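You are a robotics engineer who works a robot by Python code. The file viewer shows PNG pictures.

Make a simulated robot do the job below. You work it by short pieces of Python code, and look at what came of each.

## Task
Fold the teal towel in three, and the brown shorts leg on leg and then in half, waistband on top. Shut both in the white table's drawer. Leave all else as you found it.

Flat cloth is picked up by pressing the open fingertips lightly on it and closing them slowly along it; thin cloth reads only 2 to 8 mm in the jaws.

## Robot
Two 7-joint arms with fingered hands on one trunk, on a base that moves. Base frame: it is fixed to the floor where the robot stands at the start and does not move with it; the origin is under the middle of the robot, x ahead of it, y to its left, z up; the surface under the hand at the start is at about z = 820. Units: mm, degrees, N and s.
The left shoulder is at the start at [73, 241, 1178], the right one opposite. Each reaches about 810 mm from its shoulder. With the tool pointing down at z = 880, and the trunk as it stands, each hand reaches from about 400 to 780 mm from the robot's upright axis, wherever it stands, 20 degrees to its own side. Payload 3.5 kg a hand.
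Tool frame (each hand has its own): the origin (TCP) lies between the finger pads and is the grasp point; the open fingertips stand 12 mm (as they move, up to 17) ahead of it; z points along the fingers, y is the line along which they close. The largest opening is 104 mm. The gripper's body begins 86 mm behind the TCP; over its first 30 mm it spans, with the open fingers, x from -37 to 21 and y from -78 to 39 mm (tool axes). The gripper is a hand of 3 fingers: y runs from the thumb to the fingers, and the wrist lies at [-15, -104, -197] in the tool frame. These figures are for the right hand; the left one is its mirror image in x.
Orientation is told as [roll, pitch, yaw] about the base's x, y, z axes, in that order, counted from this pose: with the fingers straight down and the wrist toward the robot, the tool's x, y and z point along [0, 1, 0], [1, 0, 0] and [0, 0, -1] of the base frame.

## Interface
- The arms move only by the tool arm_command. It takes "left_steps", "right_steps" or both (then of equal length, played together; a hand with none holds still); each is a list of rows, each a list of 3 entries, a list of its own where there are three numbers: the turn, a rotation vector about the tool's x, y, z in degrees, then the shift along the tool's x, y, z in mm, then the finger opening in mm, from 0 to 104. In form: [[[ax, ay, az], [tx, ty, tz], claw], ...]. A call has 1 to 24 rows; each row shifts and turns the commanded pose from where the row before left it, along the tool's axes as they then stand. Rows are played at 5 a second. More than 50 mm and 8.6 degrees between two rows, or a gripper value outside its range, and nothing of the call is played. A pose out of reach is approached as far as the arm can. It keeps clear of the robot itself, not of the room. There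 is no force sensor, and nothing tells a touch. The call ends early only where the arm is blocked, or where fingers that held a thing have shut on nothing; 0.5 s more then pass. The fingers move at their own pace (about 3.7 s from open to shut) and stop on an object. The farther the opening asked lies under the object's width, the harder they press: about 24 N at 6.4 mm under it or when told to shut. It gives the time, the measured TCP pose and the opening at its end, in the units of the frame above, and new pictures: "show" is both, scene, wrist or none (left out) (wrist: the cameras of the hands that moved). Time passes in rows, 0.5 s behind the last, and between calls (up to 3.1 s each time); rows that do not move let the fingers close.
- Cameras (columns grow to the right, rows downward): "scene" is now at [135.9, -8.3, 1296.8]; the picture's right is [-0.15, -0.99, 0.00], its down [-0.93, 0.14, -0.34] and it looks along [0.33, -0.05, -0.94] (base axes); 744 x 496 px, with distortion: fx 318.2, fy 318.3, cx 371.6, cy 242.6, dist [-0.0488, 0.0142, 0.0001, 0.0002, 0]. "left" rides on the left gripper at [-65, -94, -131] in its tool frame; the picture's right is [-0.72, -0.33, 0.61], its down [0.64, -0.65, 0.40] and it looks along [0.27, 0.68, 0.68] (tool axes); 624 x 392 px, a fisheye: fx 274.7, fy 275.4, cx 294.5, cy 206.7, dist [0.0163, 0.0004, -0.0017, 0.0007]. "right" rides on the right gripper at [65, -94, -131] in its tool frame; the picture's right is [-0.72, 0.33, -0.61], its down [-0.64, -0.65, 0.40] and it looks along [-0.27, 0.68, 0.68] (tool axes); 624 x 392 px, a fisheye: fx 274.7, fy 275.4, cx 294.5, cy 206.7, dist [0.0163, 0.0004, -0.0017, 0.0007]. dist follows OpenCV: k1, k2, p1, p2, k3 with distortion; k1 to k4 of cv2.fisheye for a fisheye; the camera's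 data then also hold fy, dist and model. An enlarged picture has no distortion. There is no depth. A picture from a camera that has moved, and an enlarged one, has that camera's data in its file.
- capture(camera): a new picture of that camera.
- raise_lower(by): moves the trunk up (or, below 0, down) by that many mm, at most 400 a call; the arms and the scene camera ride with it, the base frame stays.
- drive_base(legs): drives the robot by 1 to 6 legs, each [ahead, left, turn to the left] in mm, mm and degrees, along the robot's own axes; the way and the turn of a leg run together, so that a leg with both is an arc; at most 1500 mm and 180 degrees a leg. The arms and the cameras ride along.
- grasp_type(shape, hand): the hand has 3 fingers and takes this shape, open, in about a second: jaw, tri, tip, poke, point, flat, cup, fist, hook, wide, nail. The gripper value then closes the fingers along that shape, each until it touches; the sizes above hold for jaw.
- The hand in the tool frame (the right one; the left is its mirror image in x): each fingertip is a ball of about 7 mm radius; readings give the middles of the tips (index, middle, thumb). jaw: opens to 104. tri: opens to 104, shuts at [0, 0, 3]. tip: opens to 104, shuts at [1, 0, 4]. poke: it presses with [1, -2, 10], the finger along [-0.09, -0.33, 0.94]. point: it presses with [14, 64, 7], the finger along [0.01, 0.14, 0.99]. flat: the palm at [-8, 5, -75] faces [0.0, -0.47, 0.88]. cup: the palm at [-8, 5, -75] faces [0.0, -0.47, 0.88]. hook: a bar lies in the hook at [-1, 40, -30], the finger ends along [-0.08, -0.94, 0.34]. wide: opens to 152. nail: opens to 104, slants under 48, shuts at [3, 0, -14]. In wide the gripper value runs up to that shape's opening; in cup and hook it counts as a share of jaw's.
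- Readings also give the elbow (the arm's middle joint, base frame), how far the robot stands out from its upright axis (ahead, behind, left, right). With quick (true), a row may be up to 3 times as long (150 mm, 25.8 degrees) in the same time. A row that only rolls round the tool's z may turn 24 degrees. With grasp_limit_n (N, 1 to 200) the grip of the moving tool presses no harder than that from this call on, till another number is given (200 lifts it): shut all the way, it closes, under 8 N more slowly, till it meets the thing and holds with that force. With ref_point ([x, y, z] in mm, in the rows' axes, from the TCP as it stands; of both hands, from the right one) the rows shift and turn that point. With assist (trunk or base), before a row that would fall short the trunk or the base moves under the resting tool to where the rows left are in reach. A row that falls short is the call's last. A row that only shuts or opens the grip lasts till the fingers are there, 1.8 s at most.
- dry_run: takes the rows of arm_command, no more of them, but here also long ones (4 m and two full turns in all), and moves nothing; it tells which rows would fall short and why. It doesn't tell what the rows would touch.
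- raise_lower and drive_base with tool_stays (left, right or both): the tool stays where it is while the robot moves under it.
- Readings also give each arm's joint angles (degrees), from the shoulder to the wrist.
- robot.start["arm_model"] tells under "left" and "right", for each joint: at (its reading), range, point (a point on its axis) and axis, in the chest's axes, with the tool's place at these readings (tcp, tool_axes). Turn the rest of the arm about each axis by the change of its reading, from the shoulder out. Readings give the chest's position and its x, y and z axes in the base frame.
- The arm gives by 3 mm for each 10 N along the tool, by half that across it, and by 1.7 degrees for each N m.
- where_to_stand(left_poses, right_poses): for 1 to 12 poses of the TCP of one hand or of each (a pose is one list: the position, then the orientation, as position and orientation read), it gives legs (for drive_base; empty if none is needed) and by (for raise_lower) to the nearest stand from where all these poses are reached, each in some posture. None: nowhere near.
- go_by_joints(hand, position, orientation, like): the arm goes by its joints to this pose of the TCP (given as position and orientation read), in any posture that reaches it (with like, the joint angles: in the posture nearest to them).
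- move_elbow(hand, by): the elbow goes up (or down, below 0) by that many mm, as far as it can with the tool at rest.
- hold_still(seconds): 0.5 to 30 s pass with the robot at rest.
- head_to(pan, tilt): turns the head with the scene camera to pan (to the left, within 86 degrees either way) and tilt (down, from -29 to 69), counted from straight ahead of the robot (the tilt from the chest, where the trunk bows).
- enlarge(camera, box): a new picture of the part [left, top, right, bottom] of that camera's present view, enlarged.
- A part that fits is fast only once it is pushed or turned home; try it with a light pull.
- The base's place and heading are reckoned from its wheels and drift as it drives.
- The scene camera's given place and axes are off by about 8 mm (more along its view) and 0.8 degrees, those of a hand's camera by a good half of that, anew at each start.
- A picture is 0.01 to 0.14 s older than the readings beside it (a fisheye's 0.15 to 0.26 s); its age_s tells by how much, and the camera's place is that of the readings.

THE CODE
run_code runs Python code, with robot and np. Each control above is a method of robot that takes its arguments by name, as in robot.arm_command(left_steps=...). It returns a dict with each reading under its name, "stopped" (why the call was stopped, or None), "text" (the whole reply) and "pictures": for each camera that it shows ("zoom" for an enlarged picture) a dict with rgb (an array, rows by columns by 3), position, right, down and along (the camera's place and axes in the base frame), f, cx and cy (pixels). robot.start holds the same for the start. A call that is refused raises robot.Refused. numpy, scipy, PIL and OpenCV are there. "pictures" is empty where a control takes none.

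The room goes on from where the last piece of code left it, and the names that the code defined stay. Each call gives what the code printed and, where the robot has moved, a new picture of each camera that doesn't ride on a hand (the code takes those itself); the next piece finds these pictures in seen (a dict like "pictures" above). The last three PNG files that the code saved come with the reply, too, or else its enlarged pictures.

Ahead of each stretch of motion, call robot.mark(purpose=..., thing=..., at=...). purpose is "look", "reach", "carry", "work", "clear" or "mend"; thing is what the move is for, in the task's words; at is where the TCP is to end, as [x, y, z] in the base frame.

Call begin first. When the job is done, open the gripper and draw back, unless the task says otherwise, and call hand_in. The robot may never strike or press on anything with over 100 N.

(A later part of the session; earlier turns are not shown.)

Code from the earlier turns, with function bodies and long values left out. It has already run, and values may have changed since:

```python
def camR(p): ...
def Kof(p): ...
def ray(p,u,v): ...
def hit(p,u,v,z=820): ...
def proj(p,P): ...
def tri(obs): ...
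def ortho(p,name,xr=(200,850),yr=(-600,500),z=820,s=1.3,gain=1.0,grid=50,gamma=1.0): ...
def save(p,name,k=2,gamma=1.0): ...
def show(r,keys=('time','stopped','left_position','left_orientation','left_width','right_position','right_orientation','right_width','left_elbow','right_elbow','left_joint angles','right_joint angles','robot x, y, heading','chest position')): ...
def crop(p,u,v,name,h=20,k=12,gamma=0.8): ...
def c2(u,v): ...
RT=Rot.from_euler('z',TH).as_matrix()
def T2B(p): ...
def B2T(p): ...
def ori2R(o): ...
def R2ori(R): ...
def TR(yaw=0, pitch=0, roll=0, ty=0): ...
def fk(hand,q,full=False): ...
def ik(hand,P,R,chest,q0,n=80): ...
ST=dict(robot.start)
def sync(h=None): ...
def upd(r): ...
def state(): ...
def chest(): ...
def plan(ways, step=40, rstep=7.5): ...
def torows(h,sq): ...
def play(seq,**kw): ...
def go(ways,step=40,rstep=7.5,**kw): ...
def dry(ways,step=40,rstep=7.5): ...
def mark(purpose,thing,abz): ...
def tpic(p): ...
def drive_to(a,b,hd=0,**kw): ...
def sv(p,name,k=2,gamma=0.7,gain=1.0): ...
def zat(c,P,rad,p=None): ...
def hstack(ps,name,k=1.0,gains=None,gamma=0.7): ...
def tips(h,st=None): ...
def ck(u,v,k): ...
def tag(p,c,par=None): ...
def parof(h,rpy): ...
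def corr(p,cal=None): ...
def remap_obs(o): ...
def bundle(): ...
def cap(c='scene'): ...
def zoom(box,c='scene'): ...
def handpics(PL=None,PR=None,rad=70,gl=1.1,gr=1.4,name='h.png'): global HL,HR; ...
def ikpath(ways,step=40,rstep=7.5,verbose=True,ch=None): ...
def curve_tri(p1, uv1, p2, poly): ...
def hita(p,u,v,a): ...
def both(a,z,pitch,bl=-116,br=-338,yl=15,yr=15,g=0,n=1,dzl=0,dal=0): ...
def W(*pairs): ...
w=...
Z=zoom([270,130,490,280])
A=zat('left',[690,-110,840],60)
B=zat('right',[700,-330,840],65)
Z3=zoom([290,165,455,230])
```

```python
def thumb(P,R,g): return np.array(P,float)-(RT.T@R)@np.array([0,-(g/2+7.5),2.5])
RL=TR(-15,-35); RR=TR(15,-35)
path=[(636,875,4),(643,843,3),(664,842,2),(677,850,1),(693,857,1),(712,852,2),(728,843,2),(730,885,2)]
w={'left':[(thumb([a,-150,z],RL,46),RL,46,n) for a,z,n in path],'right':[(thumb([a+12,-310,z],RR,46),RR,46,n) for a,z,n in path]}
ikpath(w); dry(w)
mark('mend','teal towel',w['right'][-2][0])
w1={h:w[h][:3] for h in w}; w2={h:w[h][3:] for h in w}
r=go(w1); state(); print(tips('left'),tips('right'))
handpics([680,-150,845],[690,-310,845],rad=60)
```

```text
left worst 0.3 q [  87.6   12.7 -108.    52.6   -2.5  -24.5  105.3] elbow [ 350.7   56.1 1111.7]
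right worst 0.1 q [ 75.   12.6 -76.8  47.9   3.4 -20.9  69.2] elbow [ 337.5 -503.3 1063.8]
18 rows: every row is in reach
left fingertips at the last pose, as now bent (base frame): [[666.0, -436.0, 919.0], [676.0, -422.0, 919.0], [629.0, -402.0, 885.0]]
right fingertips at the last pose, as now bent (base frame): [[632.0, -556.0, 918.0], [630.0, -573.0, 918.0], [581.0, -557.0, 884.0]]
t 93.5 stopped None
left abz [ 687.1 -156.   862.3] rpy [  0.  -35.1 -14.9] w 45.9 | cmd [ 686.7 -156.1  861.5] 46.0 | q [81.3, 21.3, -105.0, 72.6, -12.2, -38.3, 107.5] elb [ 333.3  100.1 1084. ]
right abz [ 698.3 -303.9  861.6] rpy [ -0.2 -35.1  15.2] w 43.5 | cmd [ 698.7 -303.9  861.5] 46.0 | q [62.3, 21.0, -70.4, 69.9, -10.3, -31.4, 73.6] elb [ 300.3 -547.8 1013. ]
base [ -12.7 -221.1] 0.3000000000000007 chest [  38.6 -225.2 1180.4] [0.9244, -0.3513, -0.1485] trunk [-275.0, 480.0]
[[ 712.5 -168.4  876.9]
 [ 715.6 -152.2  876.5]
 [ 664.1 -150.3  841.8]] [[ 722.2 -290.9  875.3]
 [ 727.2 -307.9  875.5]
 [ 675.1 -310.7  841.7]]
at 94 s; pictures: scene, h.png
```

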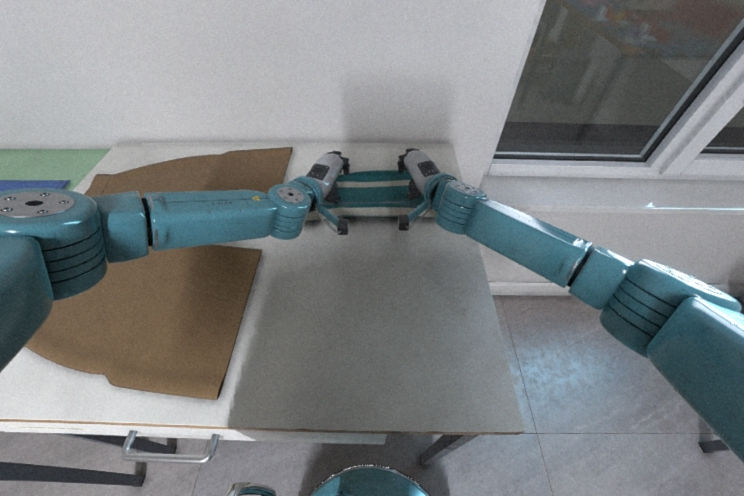

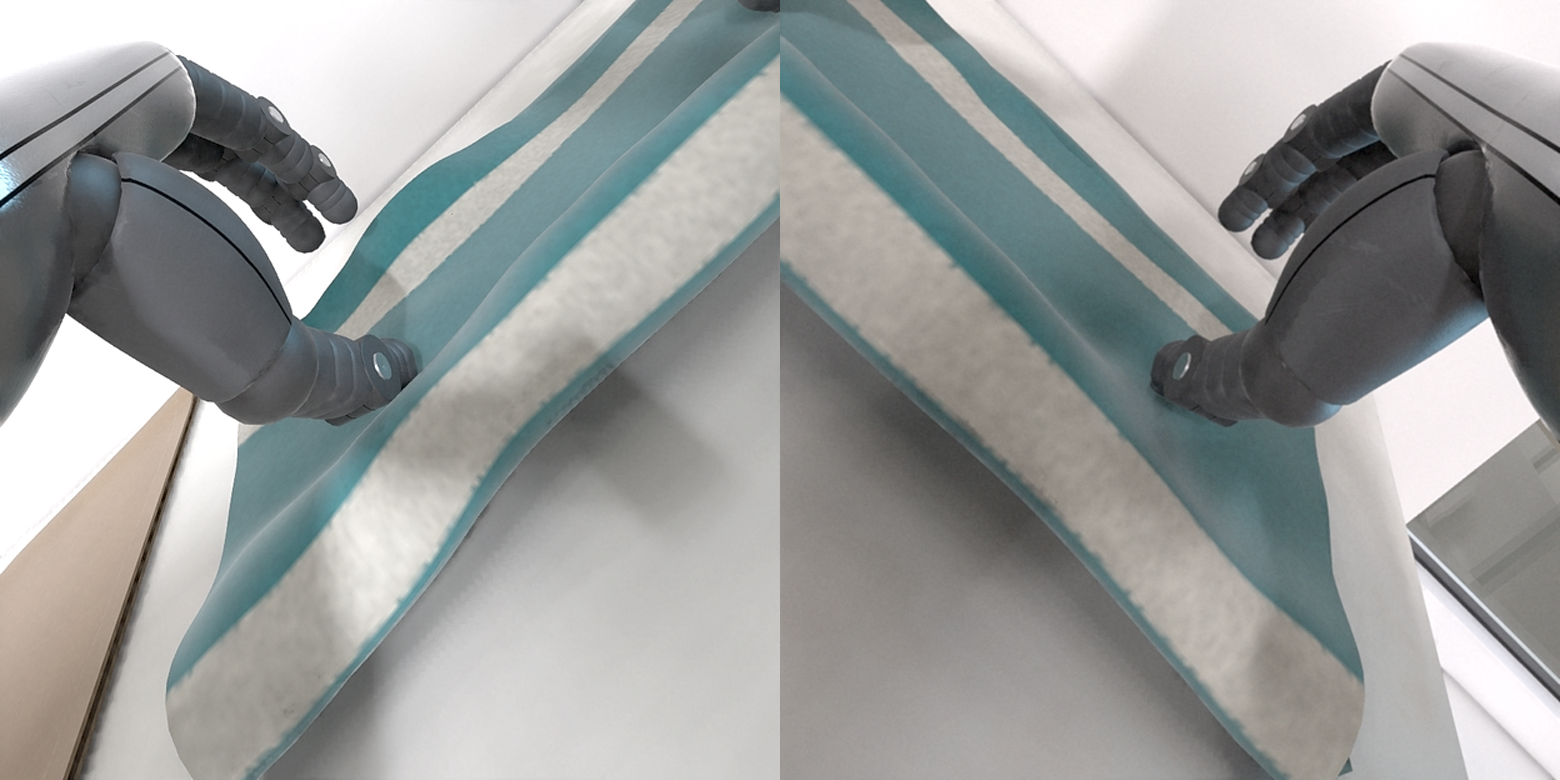

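```python
mark('clear','teal towel',[520,-400,960])
w={'left':[([680,-152,900],None,46,2),([520,-10,960],TR(0,-15),46,5)],'right':[([692,-308,900],None,46,2),([520,-420,960],TR(0,-15),46,5)]}
r=go(w); state()
Z=zoom([280,145,470,245]); sv(Z,'z.png',gain=1.2); ortho(Z,'o.png',xr=(540,860),yr=(-440,-20),z=834,s=2.6,gamma=0.75,gain=1.2,grid=20)
handpics([680,-150,840],[700,-320,840],rad=130)
```

```text
t 95.9 stopped None
left abz [520.9  -9.9 959.9] rpy [  0.1 -15.3  -0.2] w 45.9 | cmd [520. -10. 960.] 46.0 | q [106.8, 55.3, -111.5, 125.9, 30.3, -65.5, 89.7] elb [ 250.3  249.2 1195. ]
right abz [ 519.6 -420.4  959.5] rpy [  0.2 -15.2   0.2] w 43.5 | cmd [ 520. -420.  960.] 46.0 | q [68.9, 51.9, -67.4, 126.3, 25.9, -79.8, 70.0] elb [ 245.  -685.7 1085. ]
base [ -12.7 -221.1] 0.3000000000000007 chest [  38.9 -225.2 1181. ] [0.9244, -0.3513, -0.1485] trunk [-275.0, 480.0]
at 96 s; pictures: scene, z.png, o.png, h.png
```

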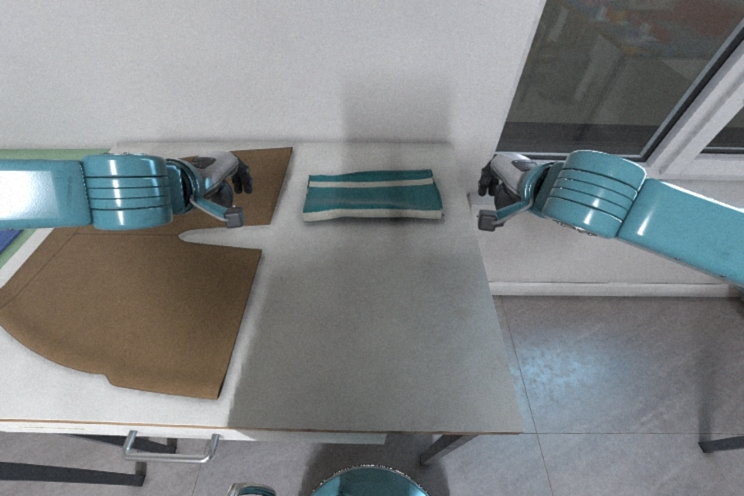

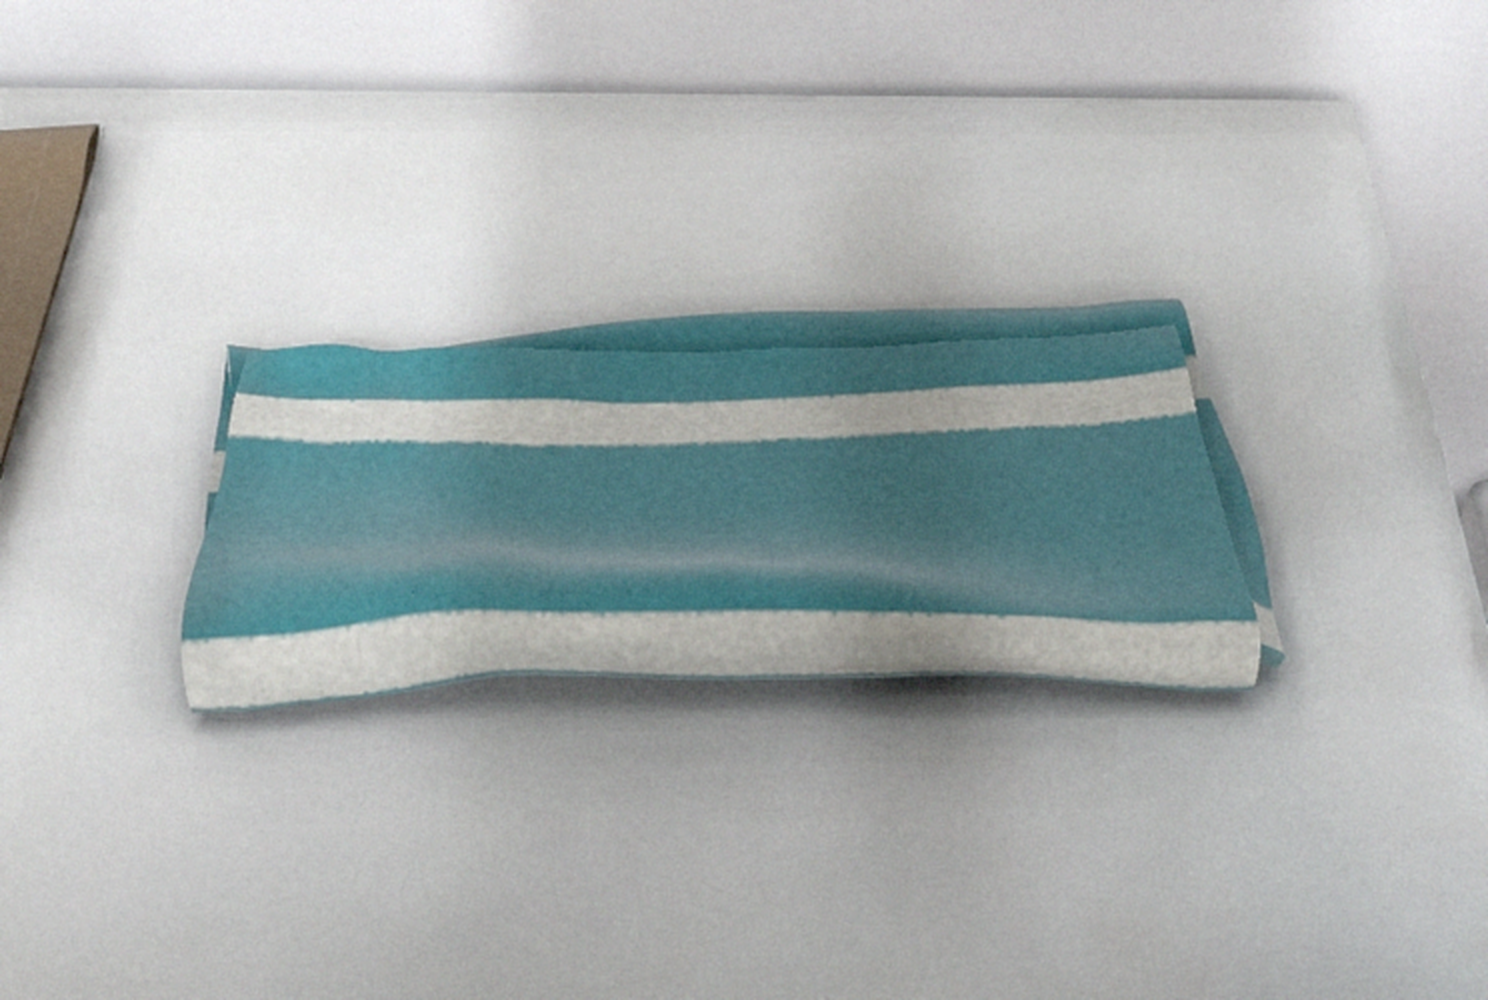

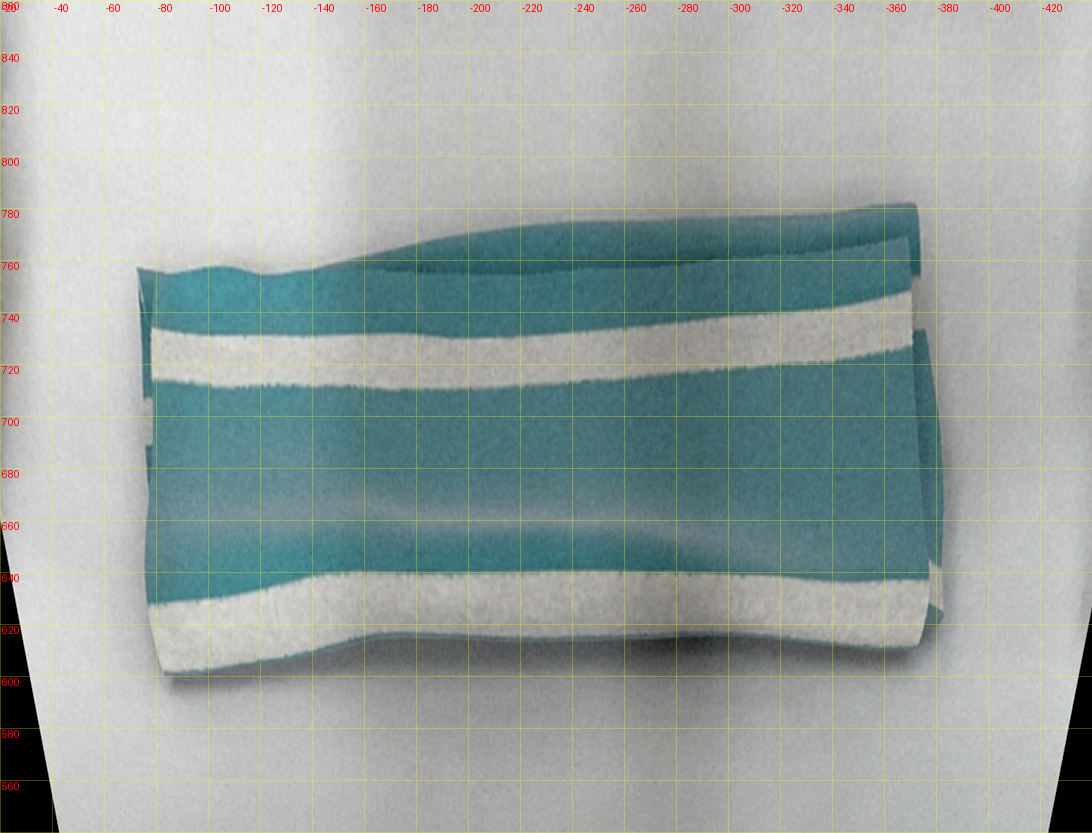

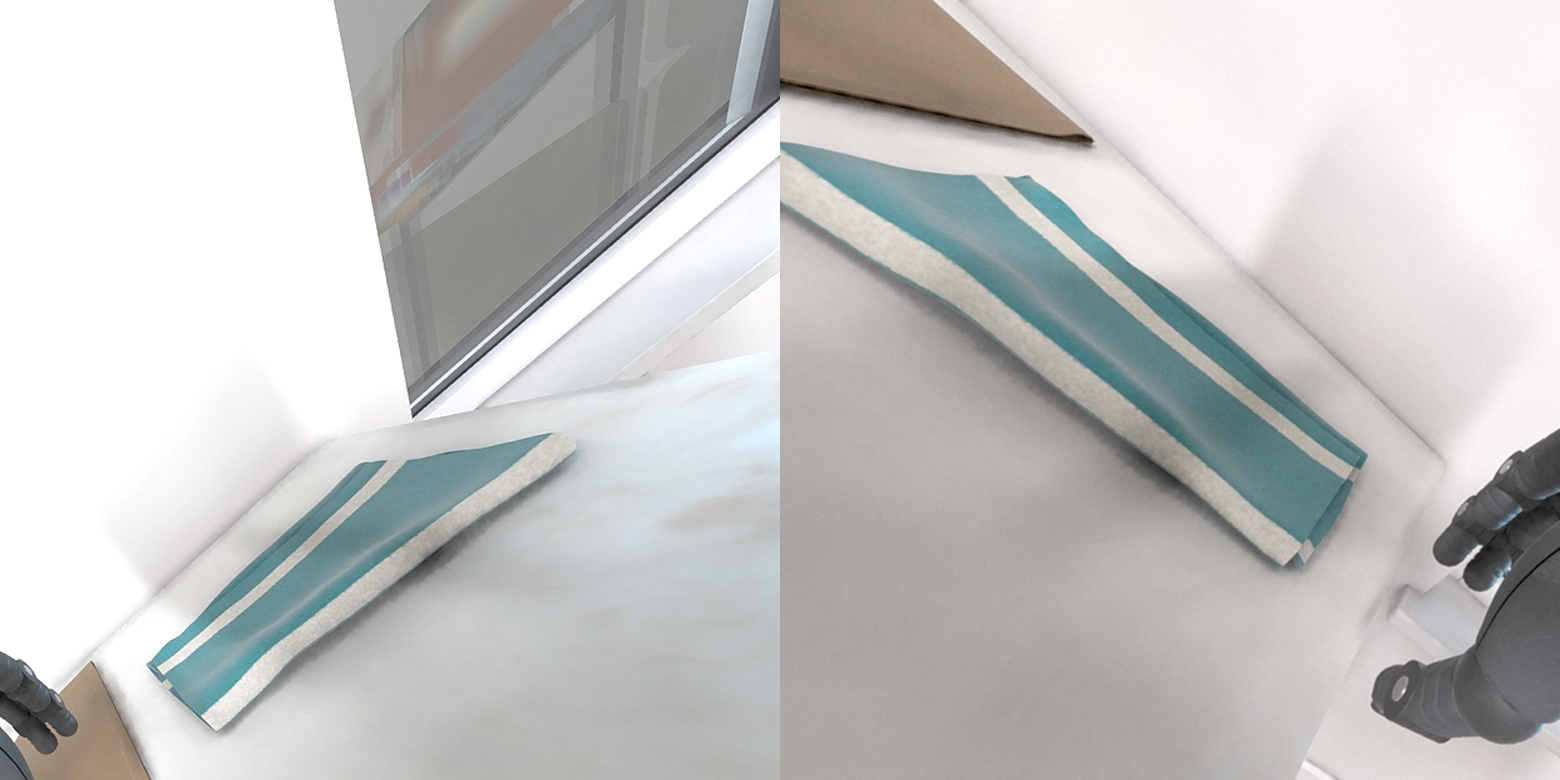

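```python
state()
S=cap()
Zd=zoom([0,400,300,496]); Ze=zoom([260,400,560,496])
sv(Zd,'a.png',gamma=0.9); sv(Ze,'b.png',gamma=0.8)
ortho(S,'o.png',xr=(200,950),yr=(-100,560),z=824,s=1.4,gamma=0.8)
print('leg foot',hit(S,424,464,z=0))
```

```text
t 95.9 stopped None
left abz [520.9  -9.9 959.9] rpy [  0.1 -15.3  -0.2] w 45.9 | cmd [520. -10. 960.] 46.0 | q [106.8, 55.3, -111.5, 125.9, 30.3, -65.5, 89.7] elb [ 250.3  249.2 1195. ]
right abz [ 519.6 -420.4  959.5] rpy [  0.2 -15.2   0.2] w 43.5 | cmd [ 520. -420.  960.] 46.0 | q [68.9, 51.9, -67.4, 126.3, 25.9, -79.8, 70.0] elb [ 245.  -685.7 1085. ]
base [ -12.7 -221.1] 0.3000000000000007 chest [  38.9 -225.2 1181. ] [0.9244, -0.3513, -0.1485] trunk [-275.0, 480.0]
leg foot [ 236.7 -411.3    0. ]
at 96 s; pictures: a.png, b.png, o.png
```

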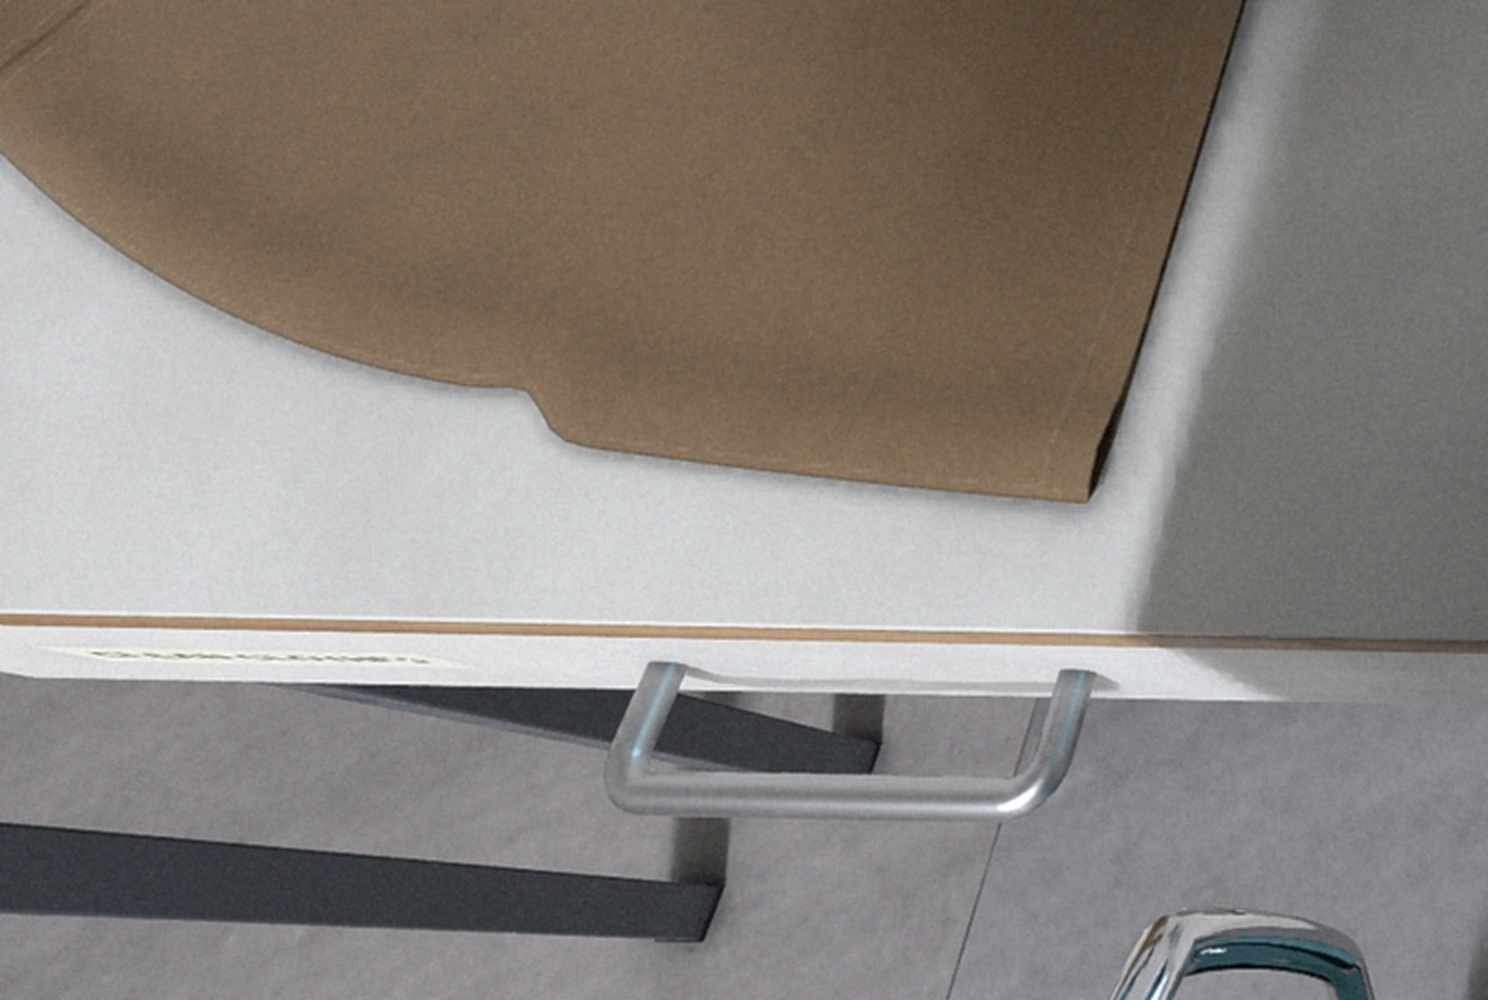

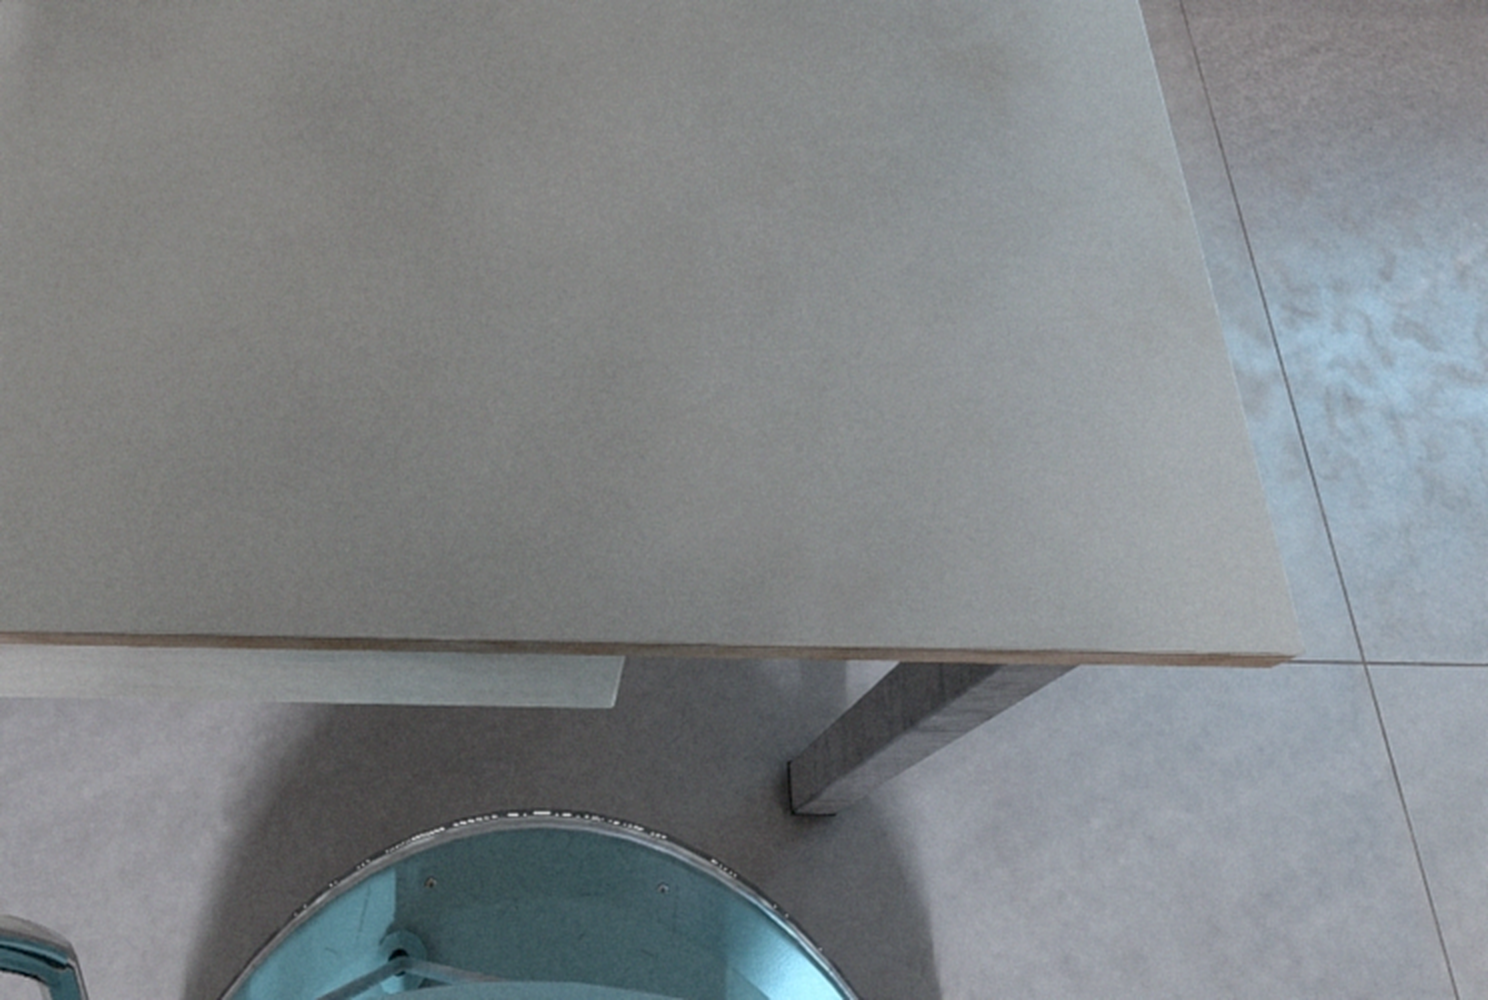

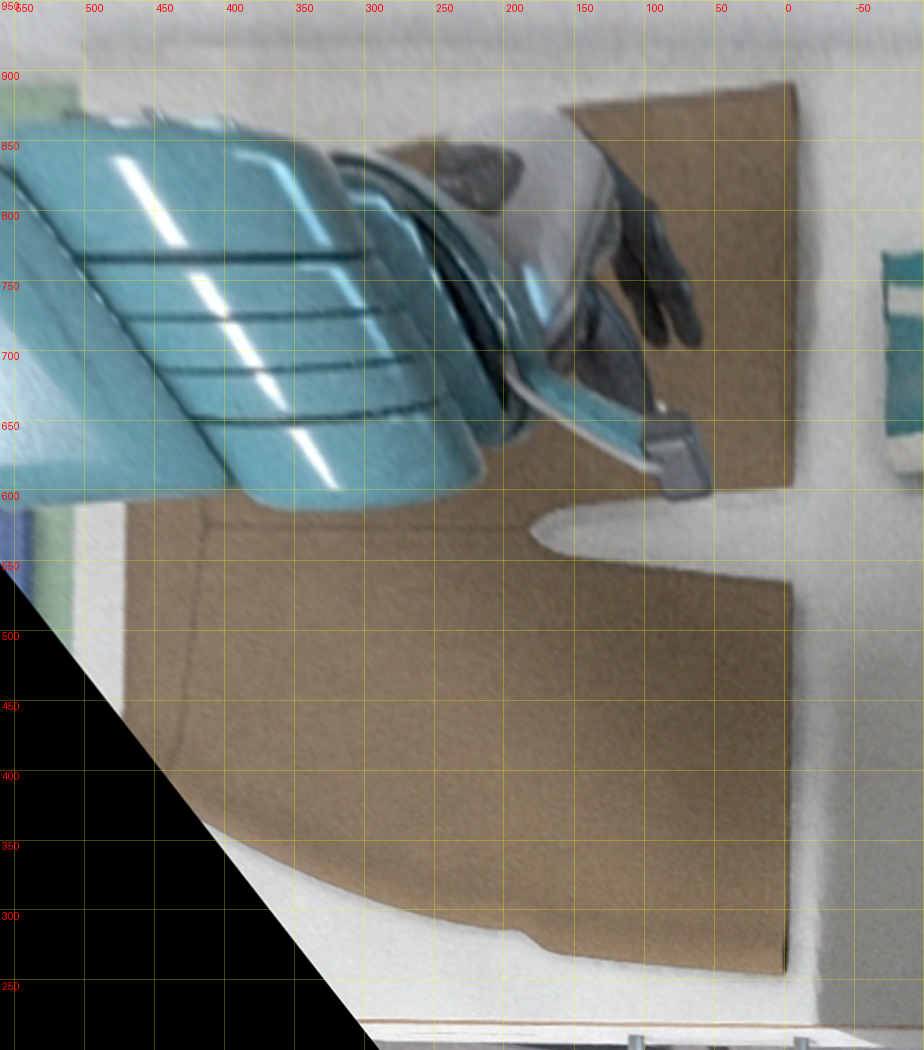

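```python
Ztowel=Z; Zd0,Ze0=Zd,Ze
mark('reach','brown shorts',[303,36,960])
r=drive_to(-230,235,0); state()
S=cap()
ortho(S,'o.png',xr=(100,950),yr=(-200,650),z=824,s=1.3,gamma=0.8)
```

```text
t 99.0 stopped None
left abz [312.4 437.2 960. ] rpy [  0.2 -15.2  -0.2] w 45.9 | cmd [312.4 437.2 960. ] 46.0 | q [106.7, 55.2, -111.4, 125.9, 30.4, -65.6, 89.7] elb [  42.6  695.5 1195. ]
right abz [311.6  27.1 959.4] rpy [  0.1 -15.2   0.2] w 43.5 | cmd [311.6  27.1 959.4] 46.0 | q [68.9, 51.7, -67.4, 126.1, 25.9, -79.8, 70.0] elb [  37.9 -238.2 1085. ]
base [-226.4  222.9] 0.1999999999999993 chest [-169.8  222.  1181.1] [0.9245, -0.3514, -0.1479] trunk [-275.0, 479.0]
at 99 s; pictures: scene, o.png
```

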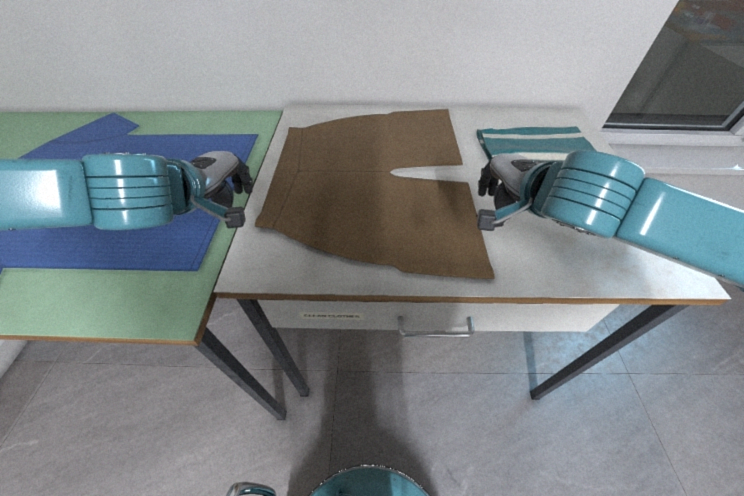

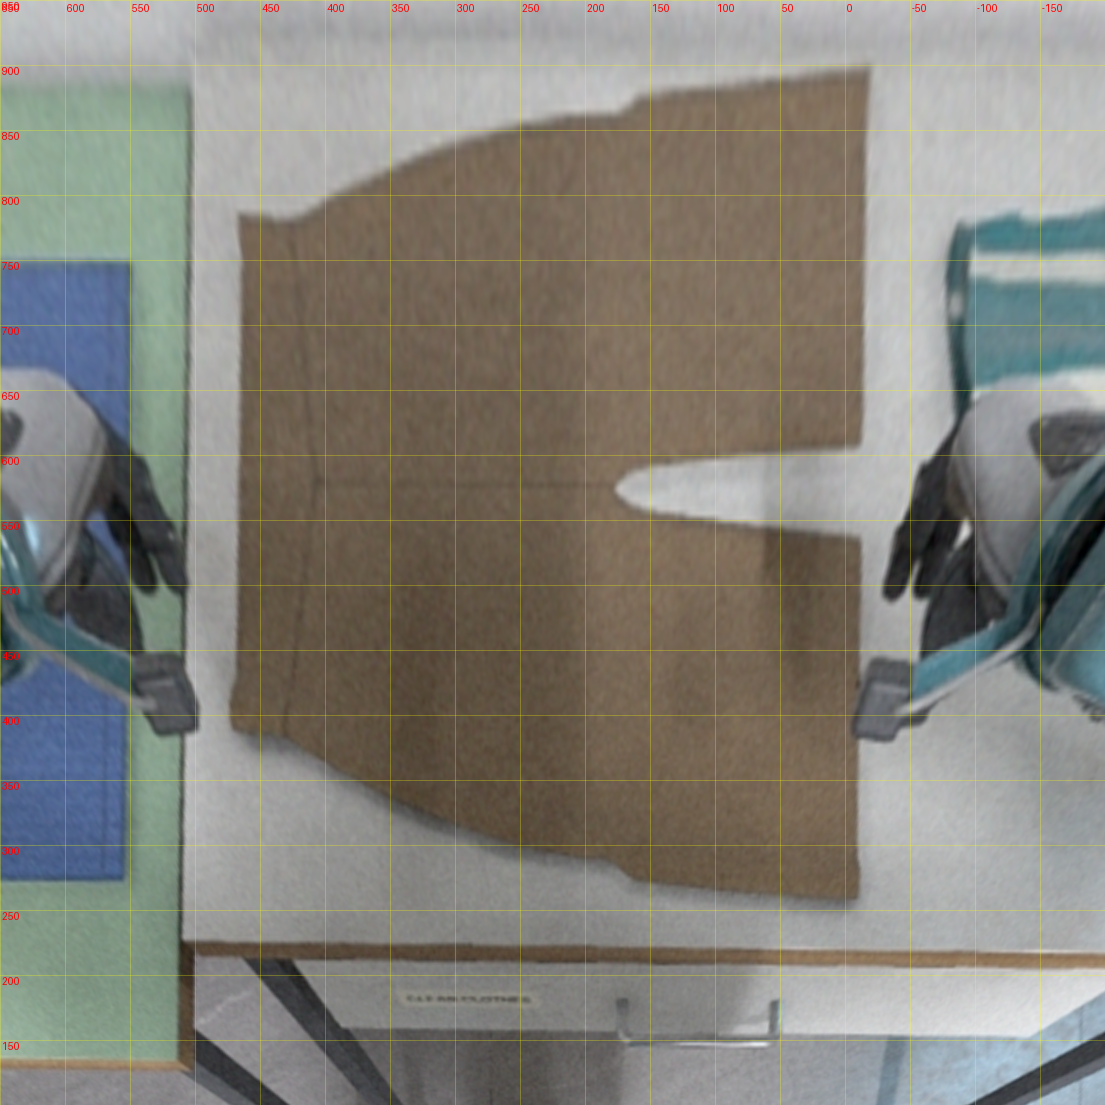

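```python
S5=S
Zs=zoom([235,95,515,295]); sv(Zs,'z.png',gain=1.3)
Zd1=zoom([250,280,640,360]); sv(Zd1,'a.png',gamma=0.85)
handpics([400,430,825],[290,30,825],rad=110,gl=1.2,gr=1.5)
```

```text
at 99 s; pictures: z.png, a.png, h.png
```

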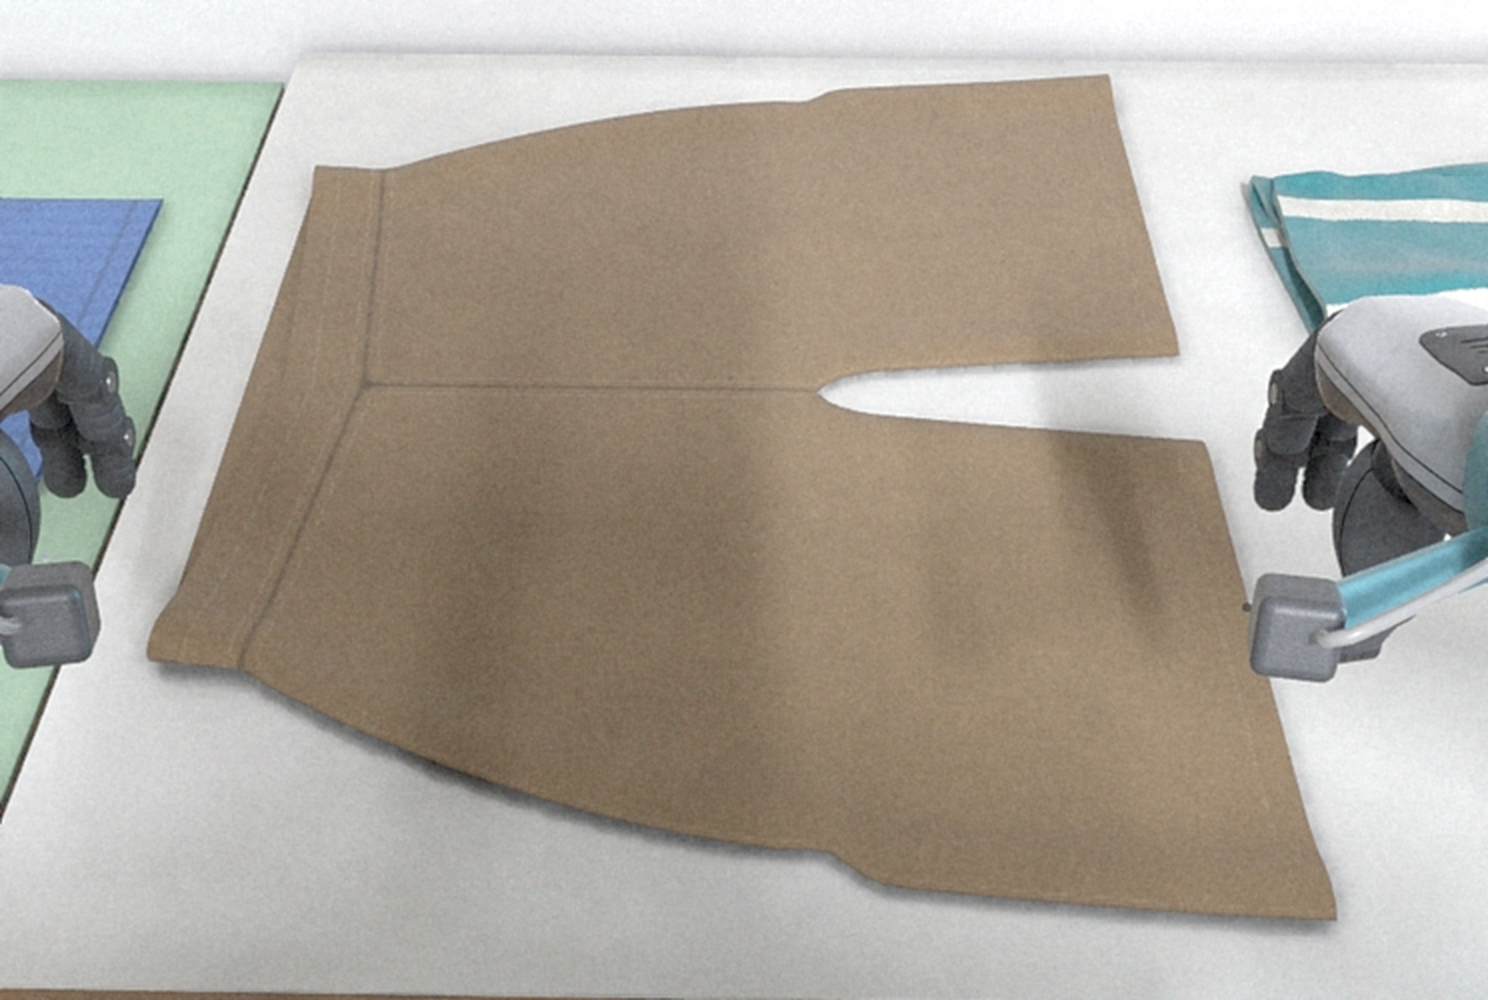

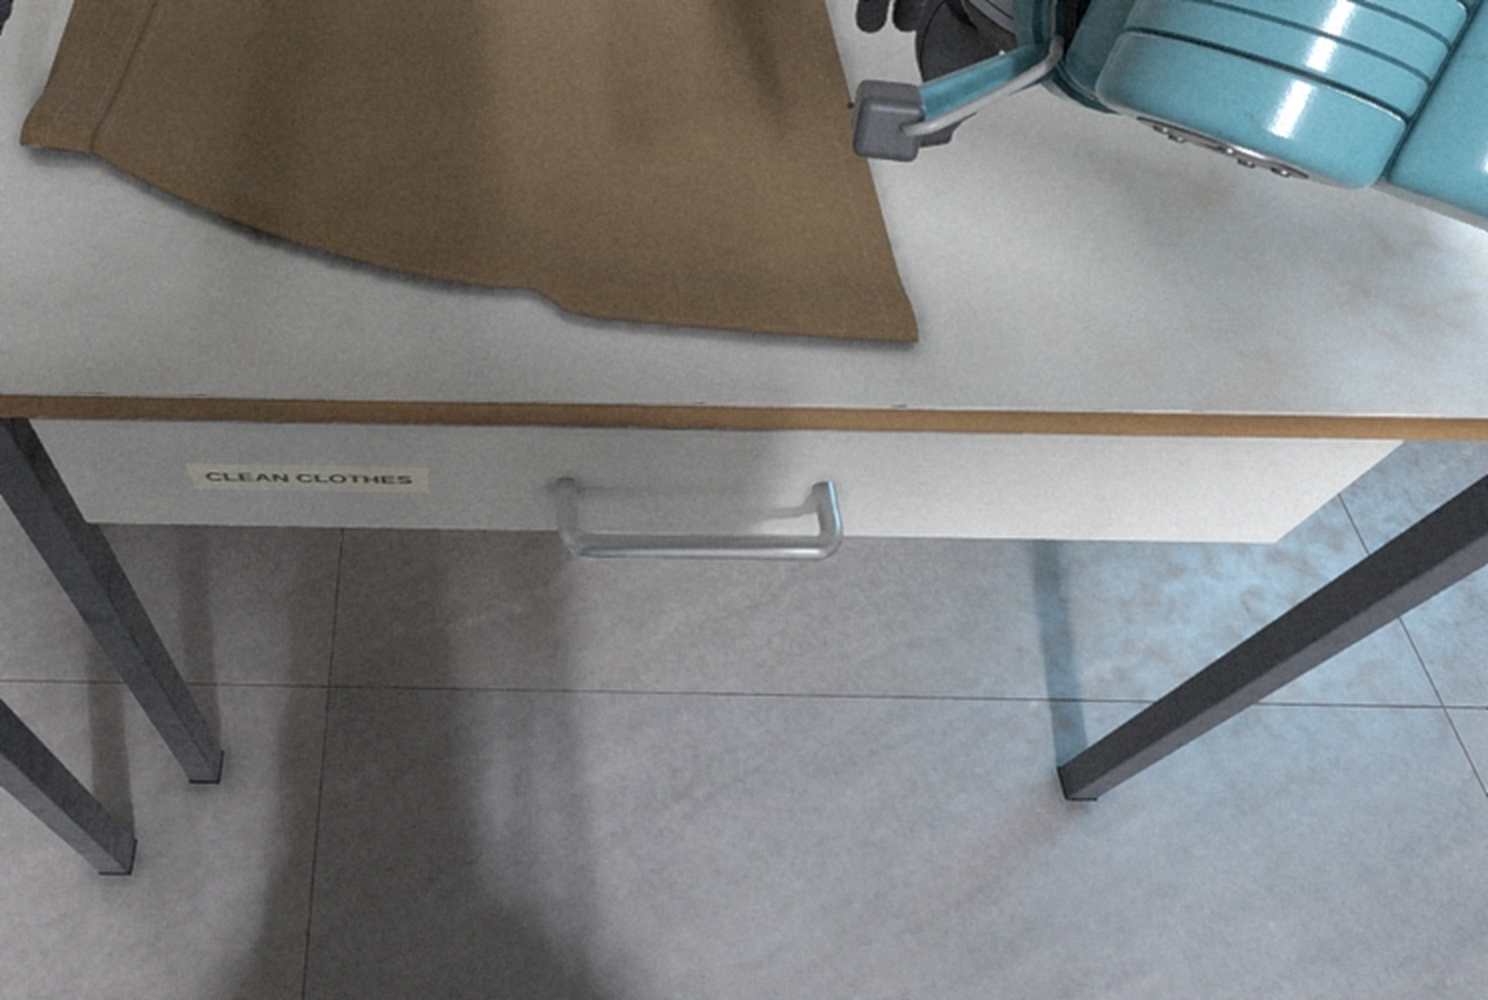

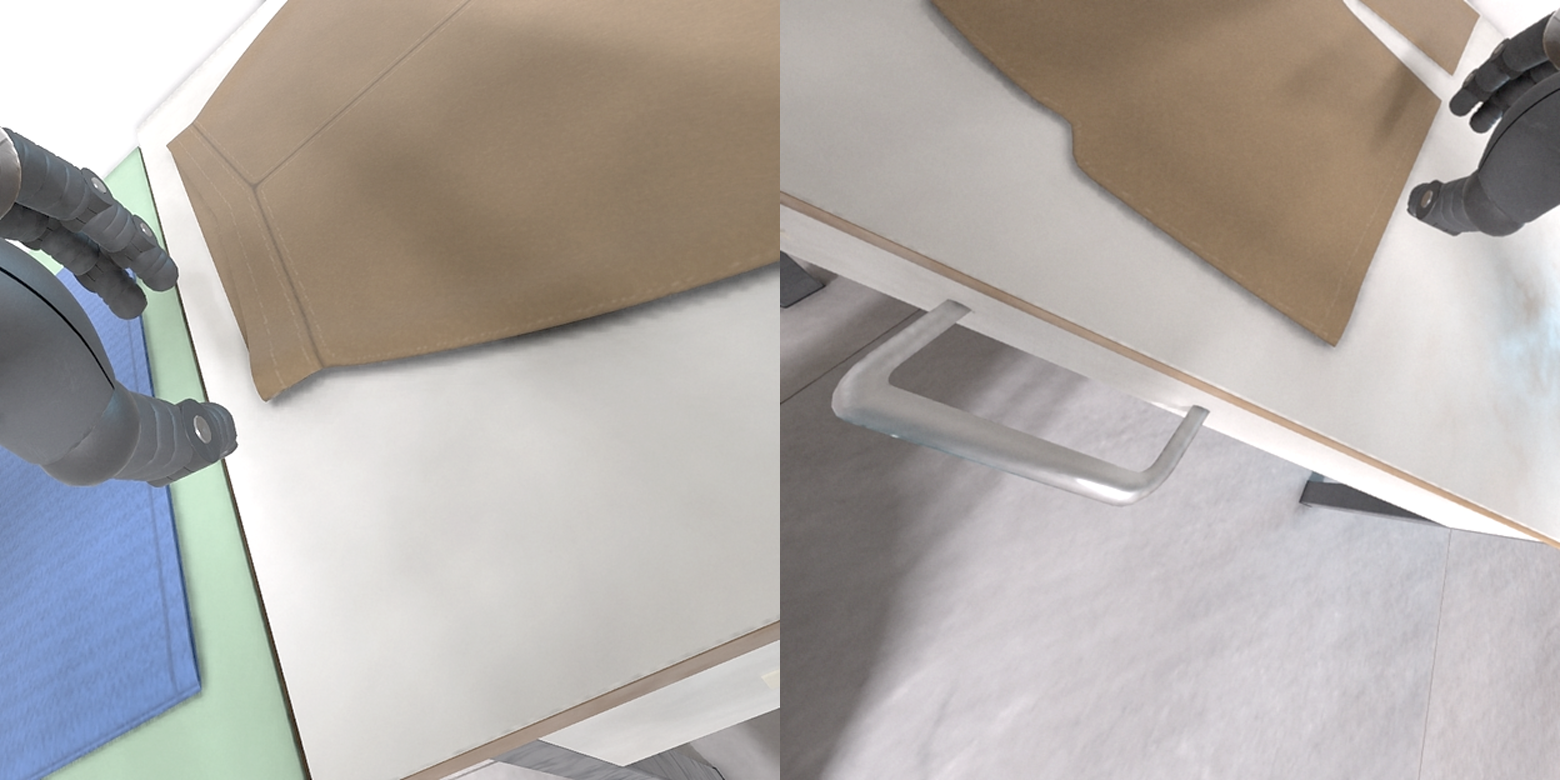

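```python
def hl(u,v): return (HL,*ck(u,v,1.25))
def hr(u,v): return (HR,*ck(u-780,v,1.25))
for k,o in {'waist near':[(Zs,*c2(148,658)),hl(270,401)],'band near':[(Zs,*c2(241,668)),hl(323,366)],'waist far':[(Zs,*c2(316,166)),hl(167,147)],'band mid':[(Zs,*c2(367,383)),hl(257,185)],
 'hem near':[(Zs,*c2(1336,919)),hr(1336,346)],'inner near':[(Zs,*c2(1206,441)),hr(1441,101)],'inner far':[(Zs,*c2(1179,354)),hr(1453,76)],'hem far':[(Zs,*c2(1109,75)),hr(1479,14)],
 'handle L root':[(Zd1,*c2(566,486)),hr(958,306),(Zd0,*c2(667,664))],'handle R root':[(Zd1,*c2(824,488)),hr(1201,409),(Zd0,*c2(1076,673))],
 'bar L':[(Zd1,*c2(580,546)),hr(855,398),(Zd0,*c2(633,790))],'bar R':[(Zd1,*c2(828,547)),hr(1130,487),(Zd0,*c2(1022,797))],
 'front BR':[(Zd1,*c2(1277,542)),hr(1452,528),(Ze0,*c2(614,707))],'front BL':[(Zd1,*c2(88,521)),hl(540,740)]}.items():
    X,res=tri(o); print(k,X,res,'| flat',hit(*o[0],z=826)[:2])
ortho(Zs,'o.png',xr=(200,950),yr=(-100,560),z=827,s=1.5,gamma=0.8,gain=1.2)
```

```text
waist near [355.8 453.3 859.7] [0.5 0.5] | flat [387.1 470. ]
band near [389.1 432.5 817.5] [0.1 0.1] | flat [381.5 428.9]
waist far [790.5 468.4 820.5] [0.6 0.6] | flat [780.6 465.1]
band mid [580.3 405.1 822.5] [0.6 0.6] | flat [576.5 404.3]
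hem near [256.9  -9.2 825.9] [0.3 0.3] | flat [256.8  -8.8]
inner near [530.4 -10.6 828.4] [1. 1.] | flat [534.2 -12.8]
inner far [600.3 -11.2 828.6] [0.3 0.3] | flat [603.6 -12.1]
hem far [859.1  -9.2 842. ] [2.4 2.4] | flat [892.3 -19.6]
handle L root [223.3 161.5 736.1] [1.8 3.3 2.2] | flat [177.2 171.1]
handle R root [221.6  23.7 738.4] [1.5 3.  1.7] | flat [176.8  53.5]
bar L [188.9 155.8 735.5] [1.2 3.1 2.2] | flat [148.5 166.5]
bar R [187.9  30.5 738.2] [2.4 3.3 1.8] | flat [148.6  57.2]
front BR [ 219.4 -250.7  677.2] [1.5 3.2 1.8] | flat [ 151.9 -142.1]
front BL [263.9 474.3 591.8] [11.1 11.1] | flat [159.1 385.5]
at 99 s; pictures: o.png
```

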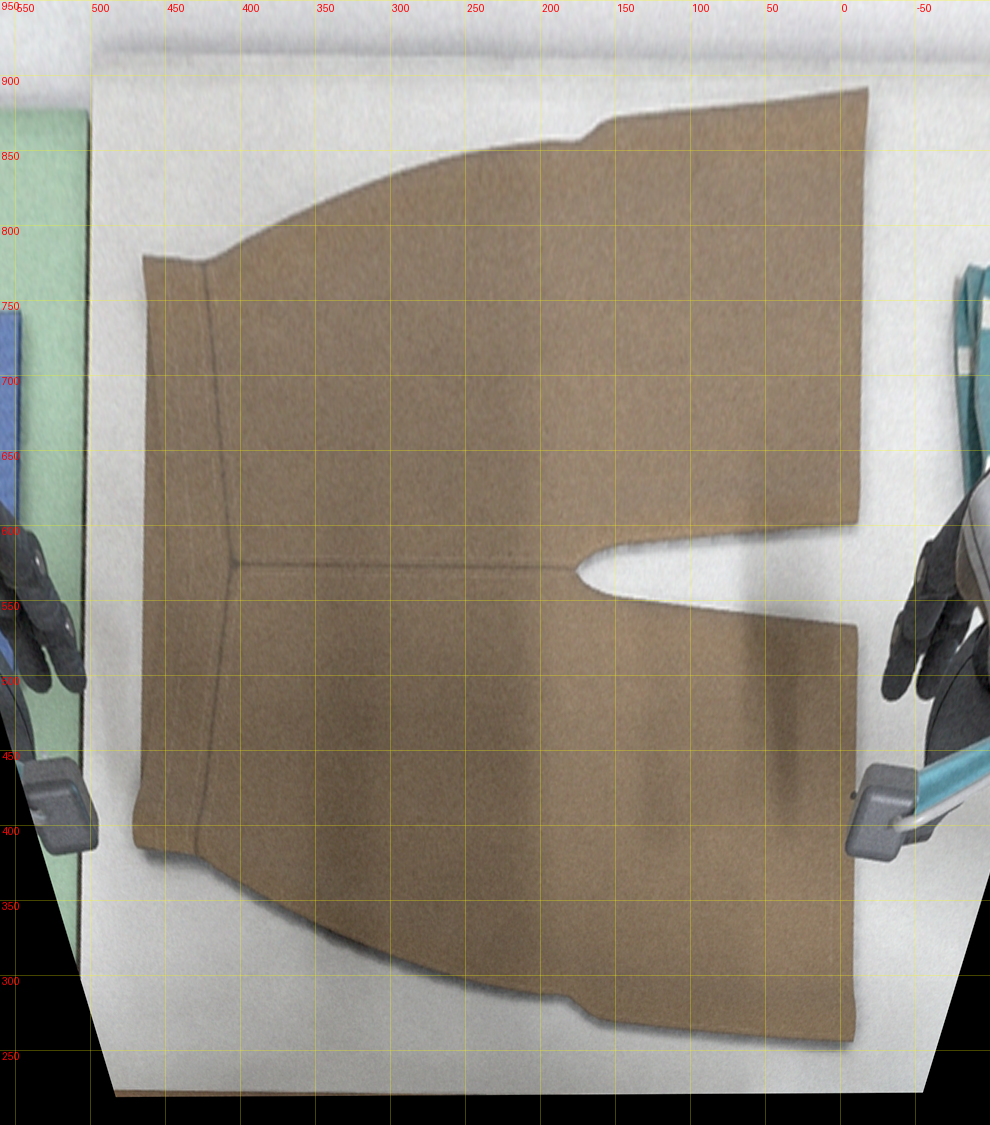

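```python
w={'left':[([380,400,880],TR(-12,-2),32,4),([384.5,395,846],TR(-12,-1.4),32,2),([384.5,395,831.5],None,32,3)],
   'right':[([285,27,880],TR(-3,-2),32,4),([283,27,846],TR(-3,-1.4),32,2),([283,27,831.5],None,32,3)]}
chk={'left':w['left']+[([256,393,850],None,0),([318,393,945],TR(-4,0),0)],'right':w['right']+[([155,26,850],None,0),([280,26,1040],TR(0,-5),0)]}
ikpath(chk); dry(chk)
mark('reach','brown shorts',[283,27,831.5])
r=go(w); state(); print(ST['left_fingertips'],ST['right_fingertips'])
handpics(rad=60,gl=1.2,gr=1.6)
```

```text
left worst 0.1 q [ 109.4   43.6 -110.5  112.5   55.   -62.    77.2] elbow [  83.1  652.  1212.8]
right worst 5.1 q [ 84.   50.6 -62.4 126.4  52.  -93.6  66.1] elbow [  59.  -234.8 1138.2]
19 rows: every row is in reach
left fingertips at the last pose, as now bent (base frame): [[462.0, 234.0, 941.0], [470.0, 250.0, 941.0], [410.0, 266.0, 942.0]]
right fingertips at the last pose, as now bent (base frame): [[301.0, -82.0, 1038.0], [295.0, -98.0, 1038.0], [242.0, -66.0, 1034.0]]
t 101.1 stopped None
left abz [384.3 395.3 833. ] rpy [  0.1  -1.5 -12. ] w 32.3 | cmd [384.5 395.  831.5] 32.0 | q [96.1, 34.9, -115.5, 87.9, 48.5, -39.7, 67.9] elb [ 109.8  615.2 1154. ]
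right abz [283.4  27.6 832.7] rpy [ 0.2 -1.8 -2.8] w 31.6 | cmd [283.   27.  831.5] 32.0 | q [59.8, 47.9, -73.3, 115.9, 25.0, -75.1, 72.7] elb [  29.9 -223.1 1045. ]
base [-226.6  223.2] 0.1999999999999993 chest [-170.   222.1 1180.6] [0.9244, -0.3514, -0.1482] trunk [-275.0, 479.0]
[[-5.8, 22.6, 3.6], [10.9, 22.5, 4.0], [0.8, -24.1, 3.2]] [[6.1, 22.7, 3.9], [-11.5, 23.1, 3.6], [0.2, -24.2, 2.5]]
at 101 s; pictures: scene, h.png
```

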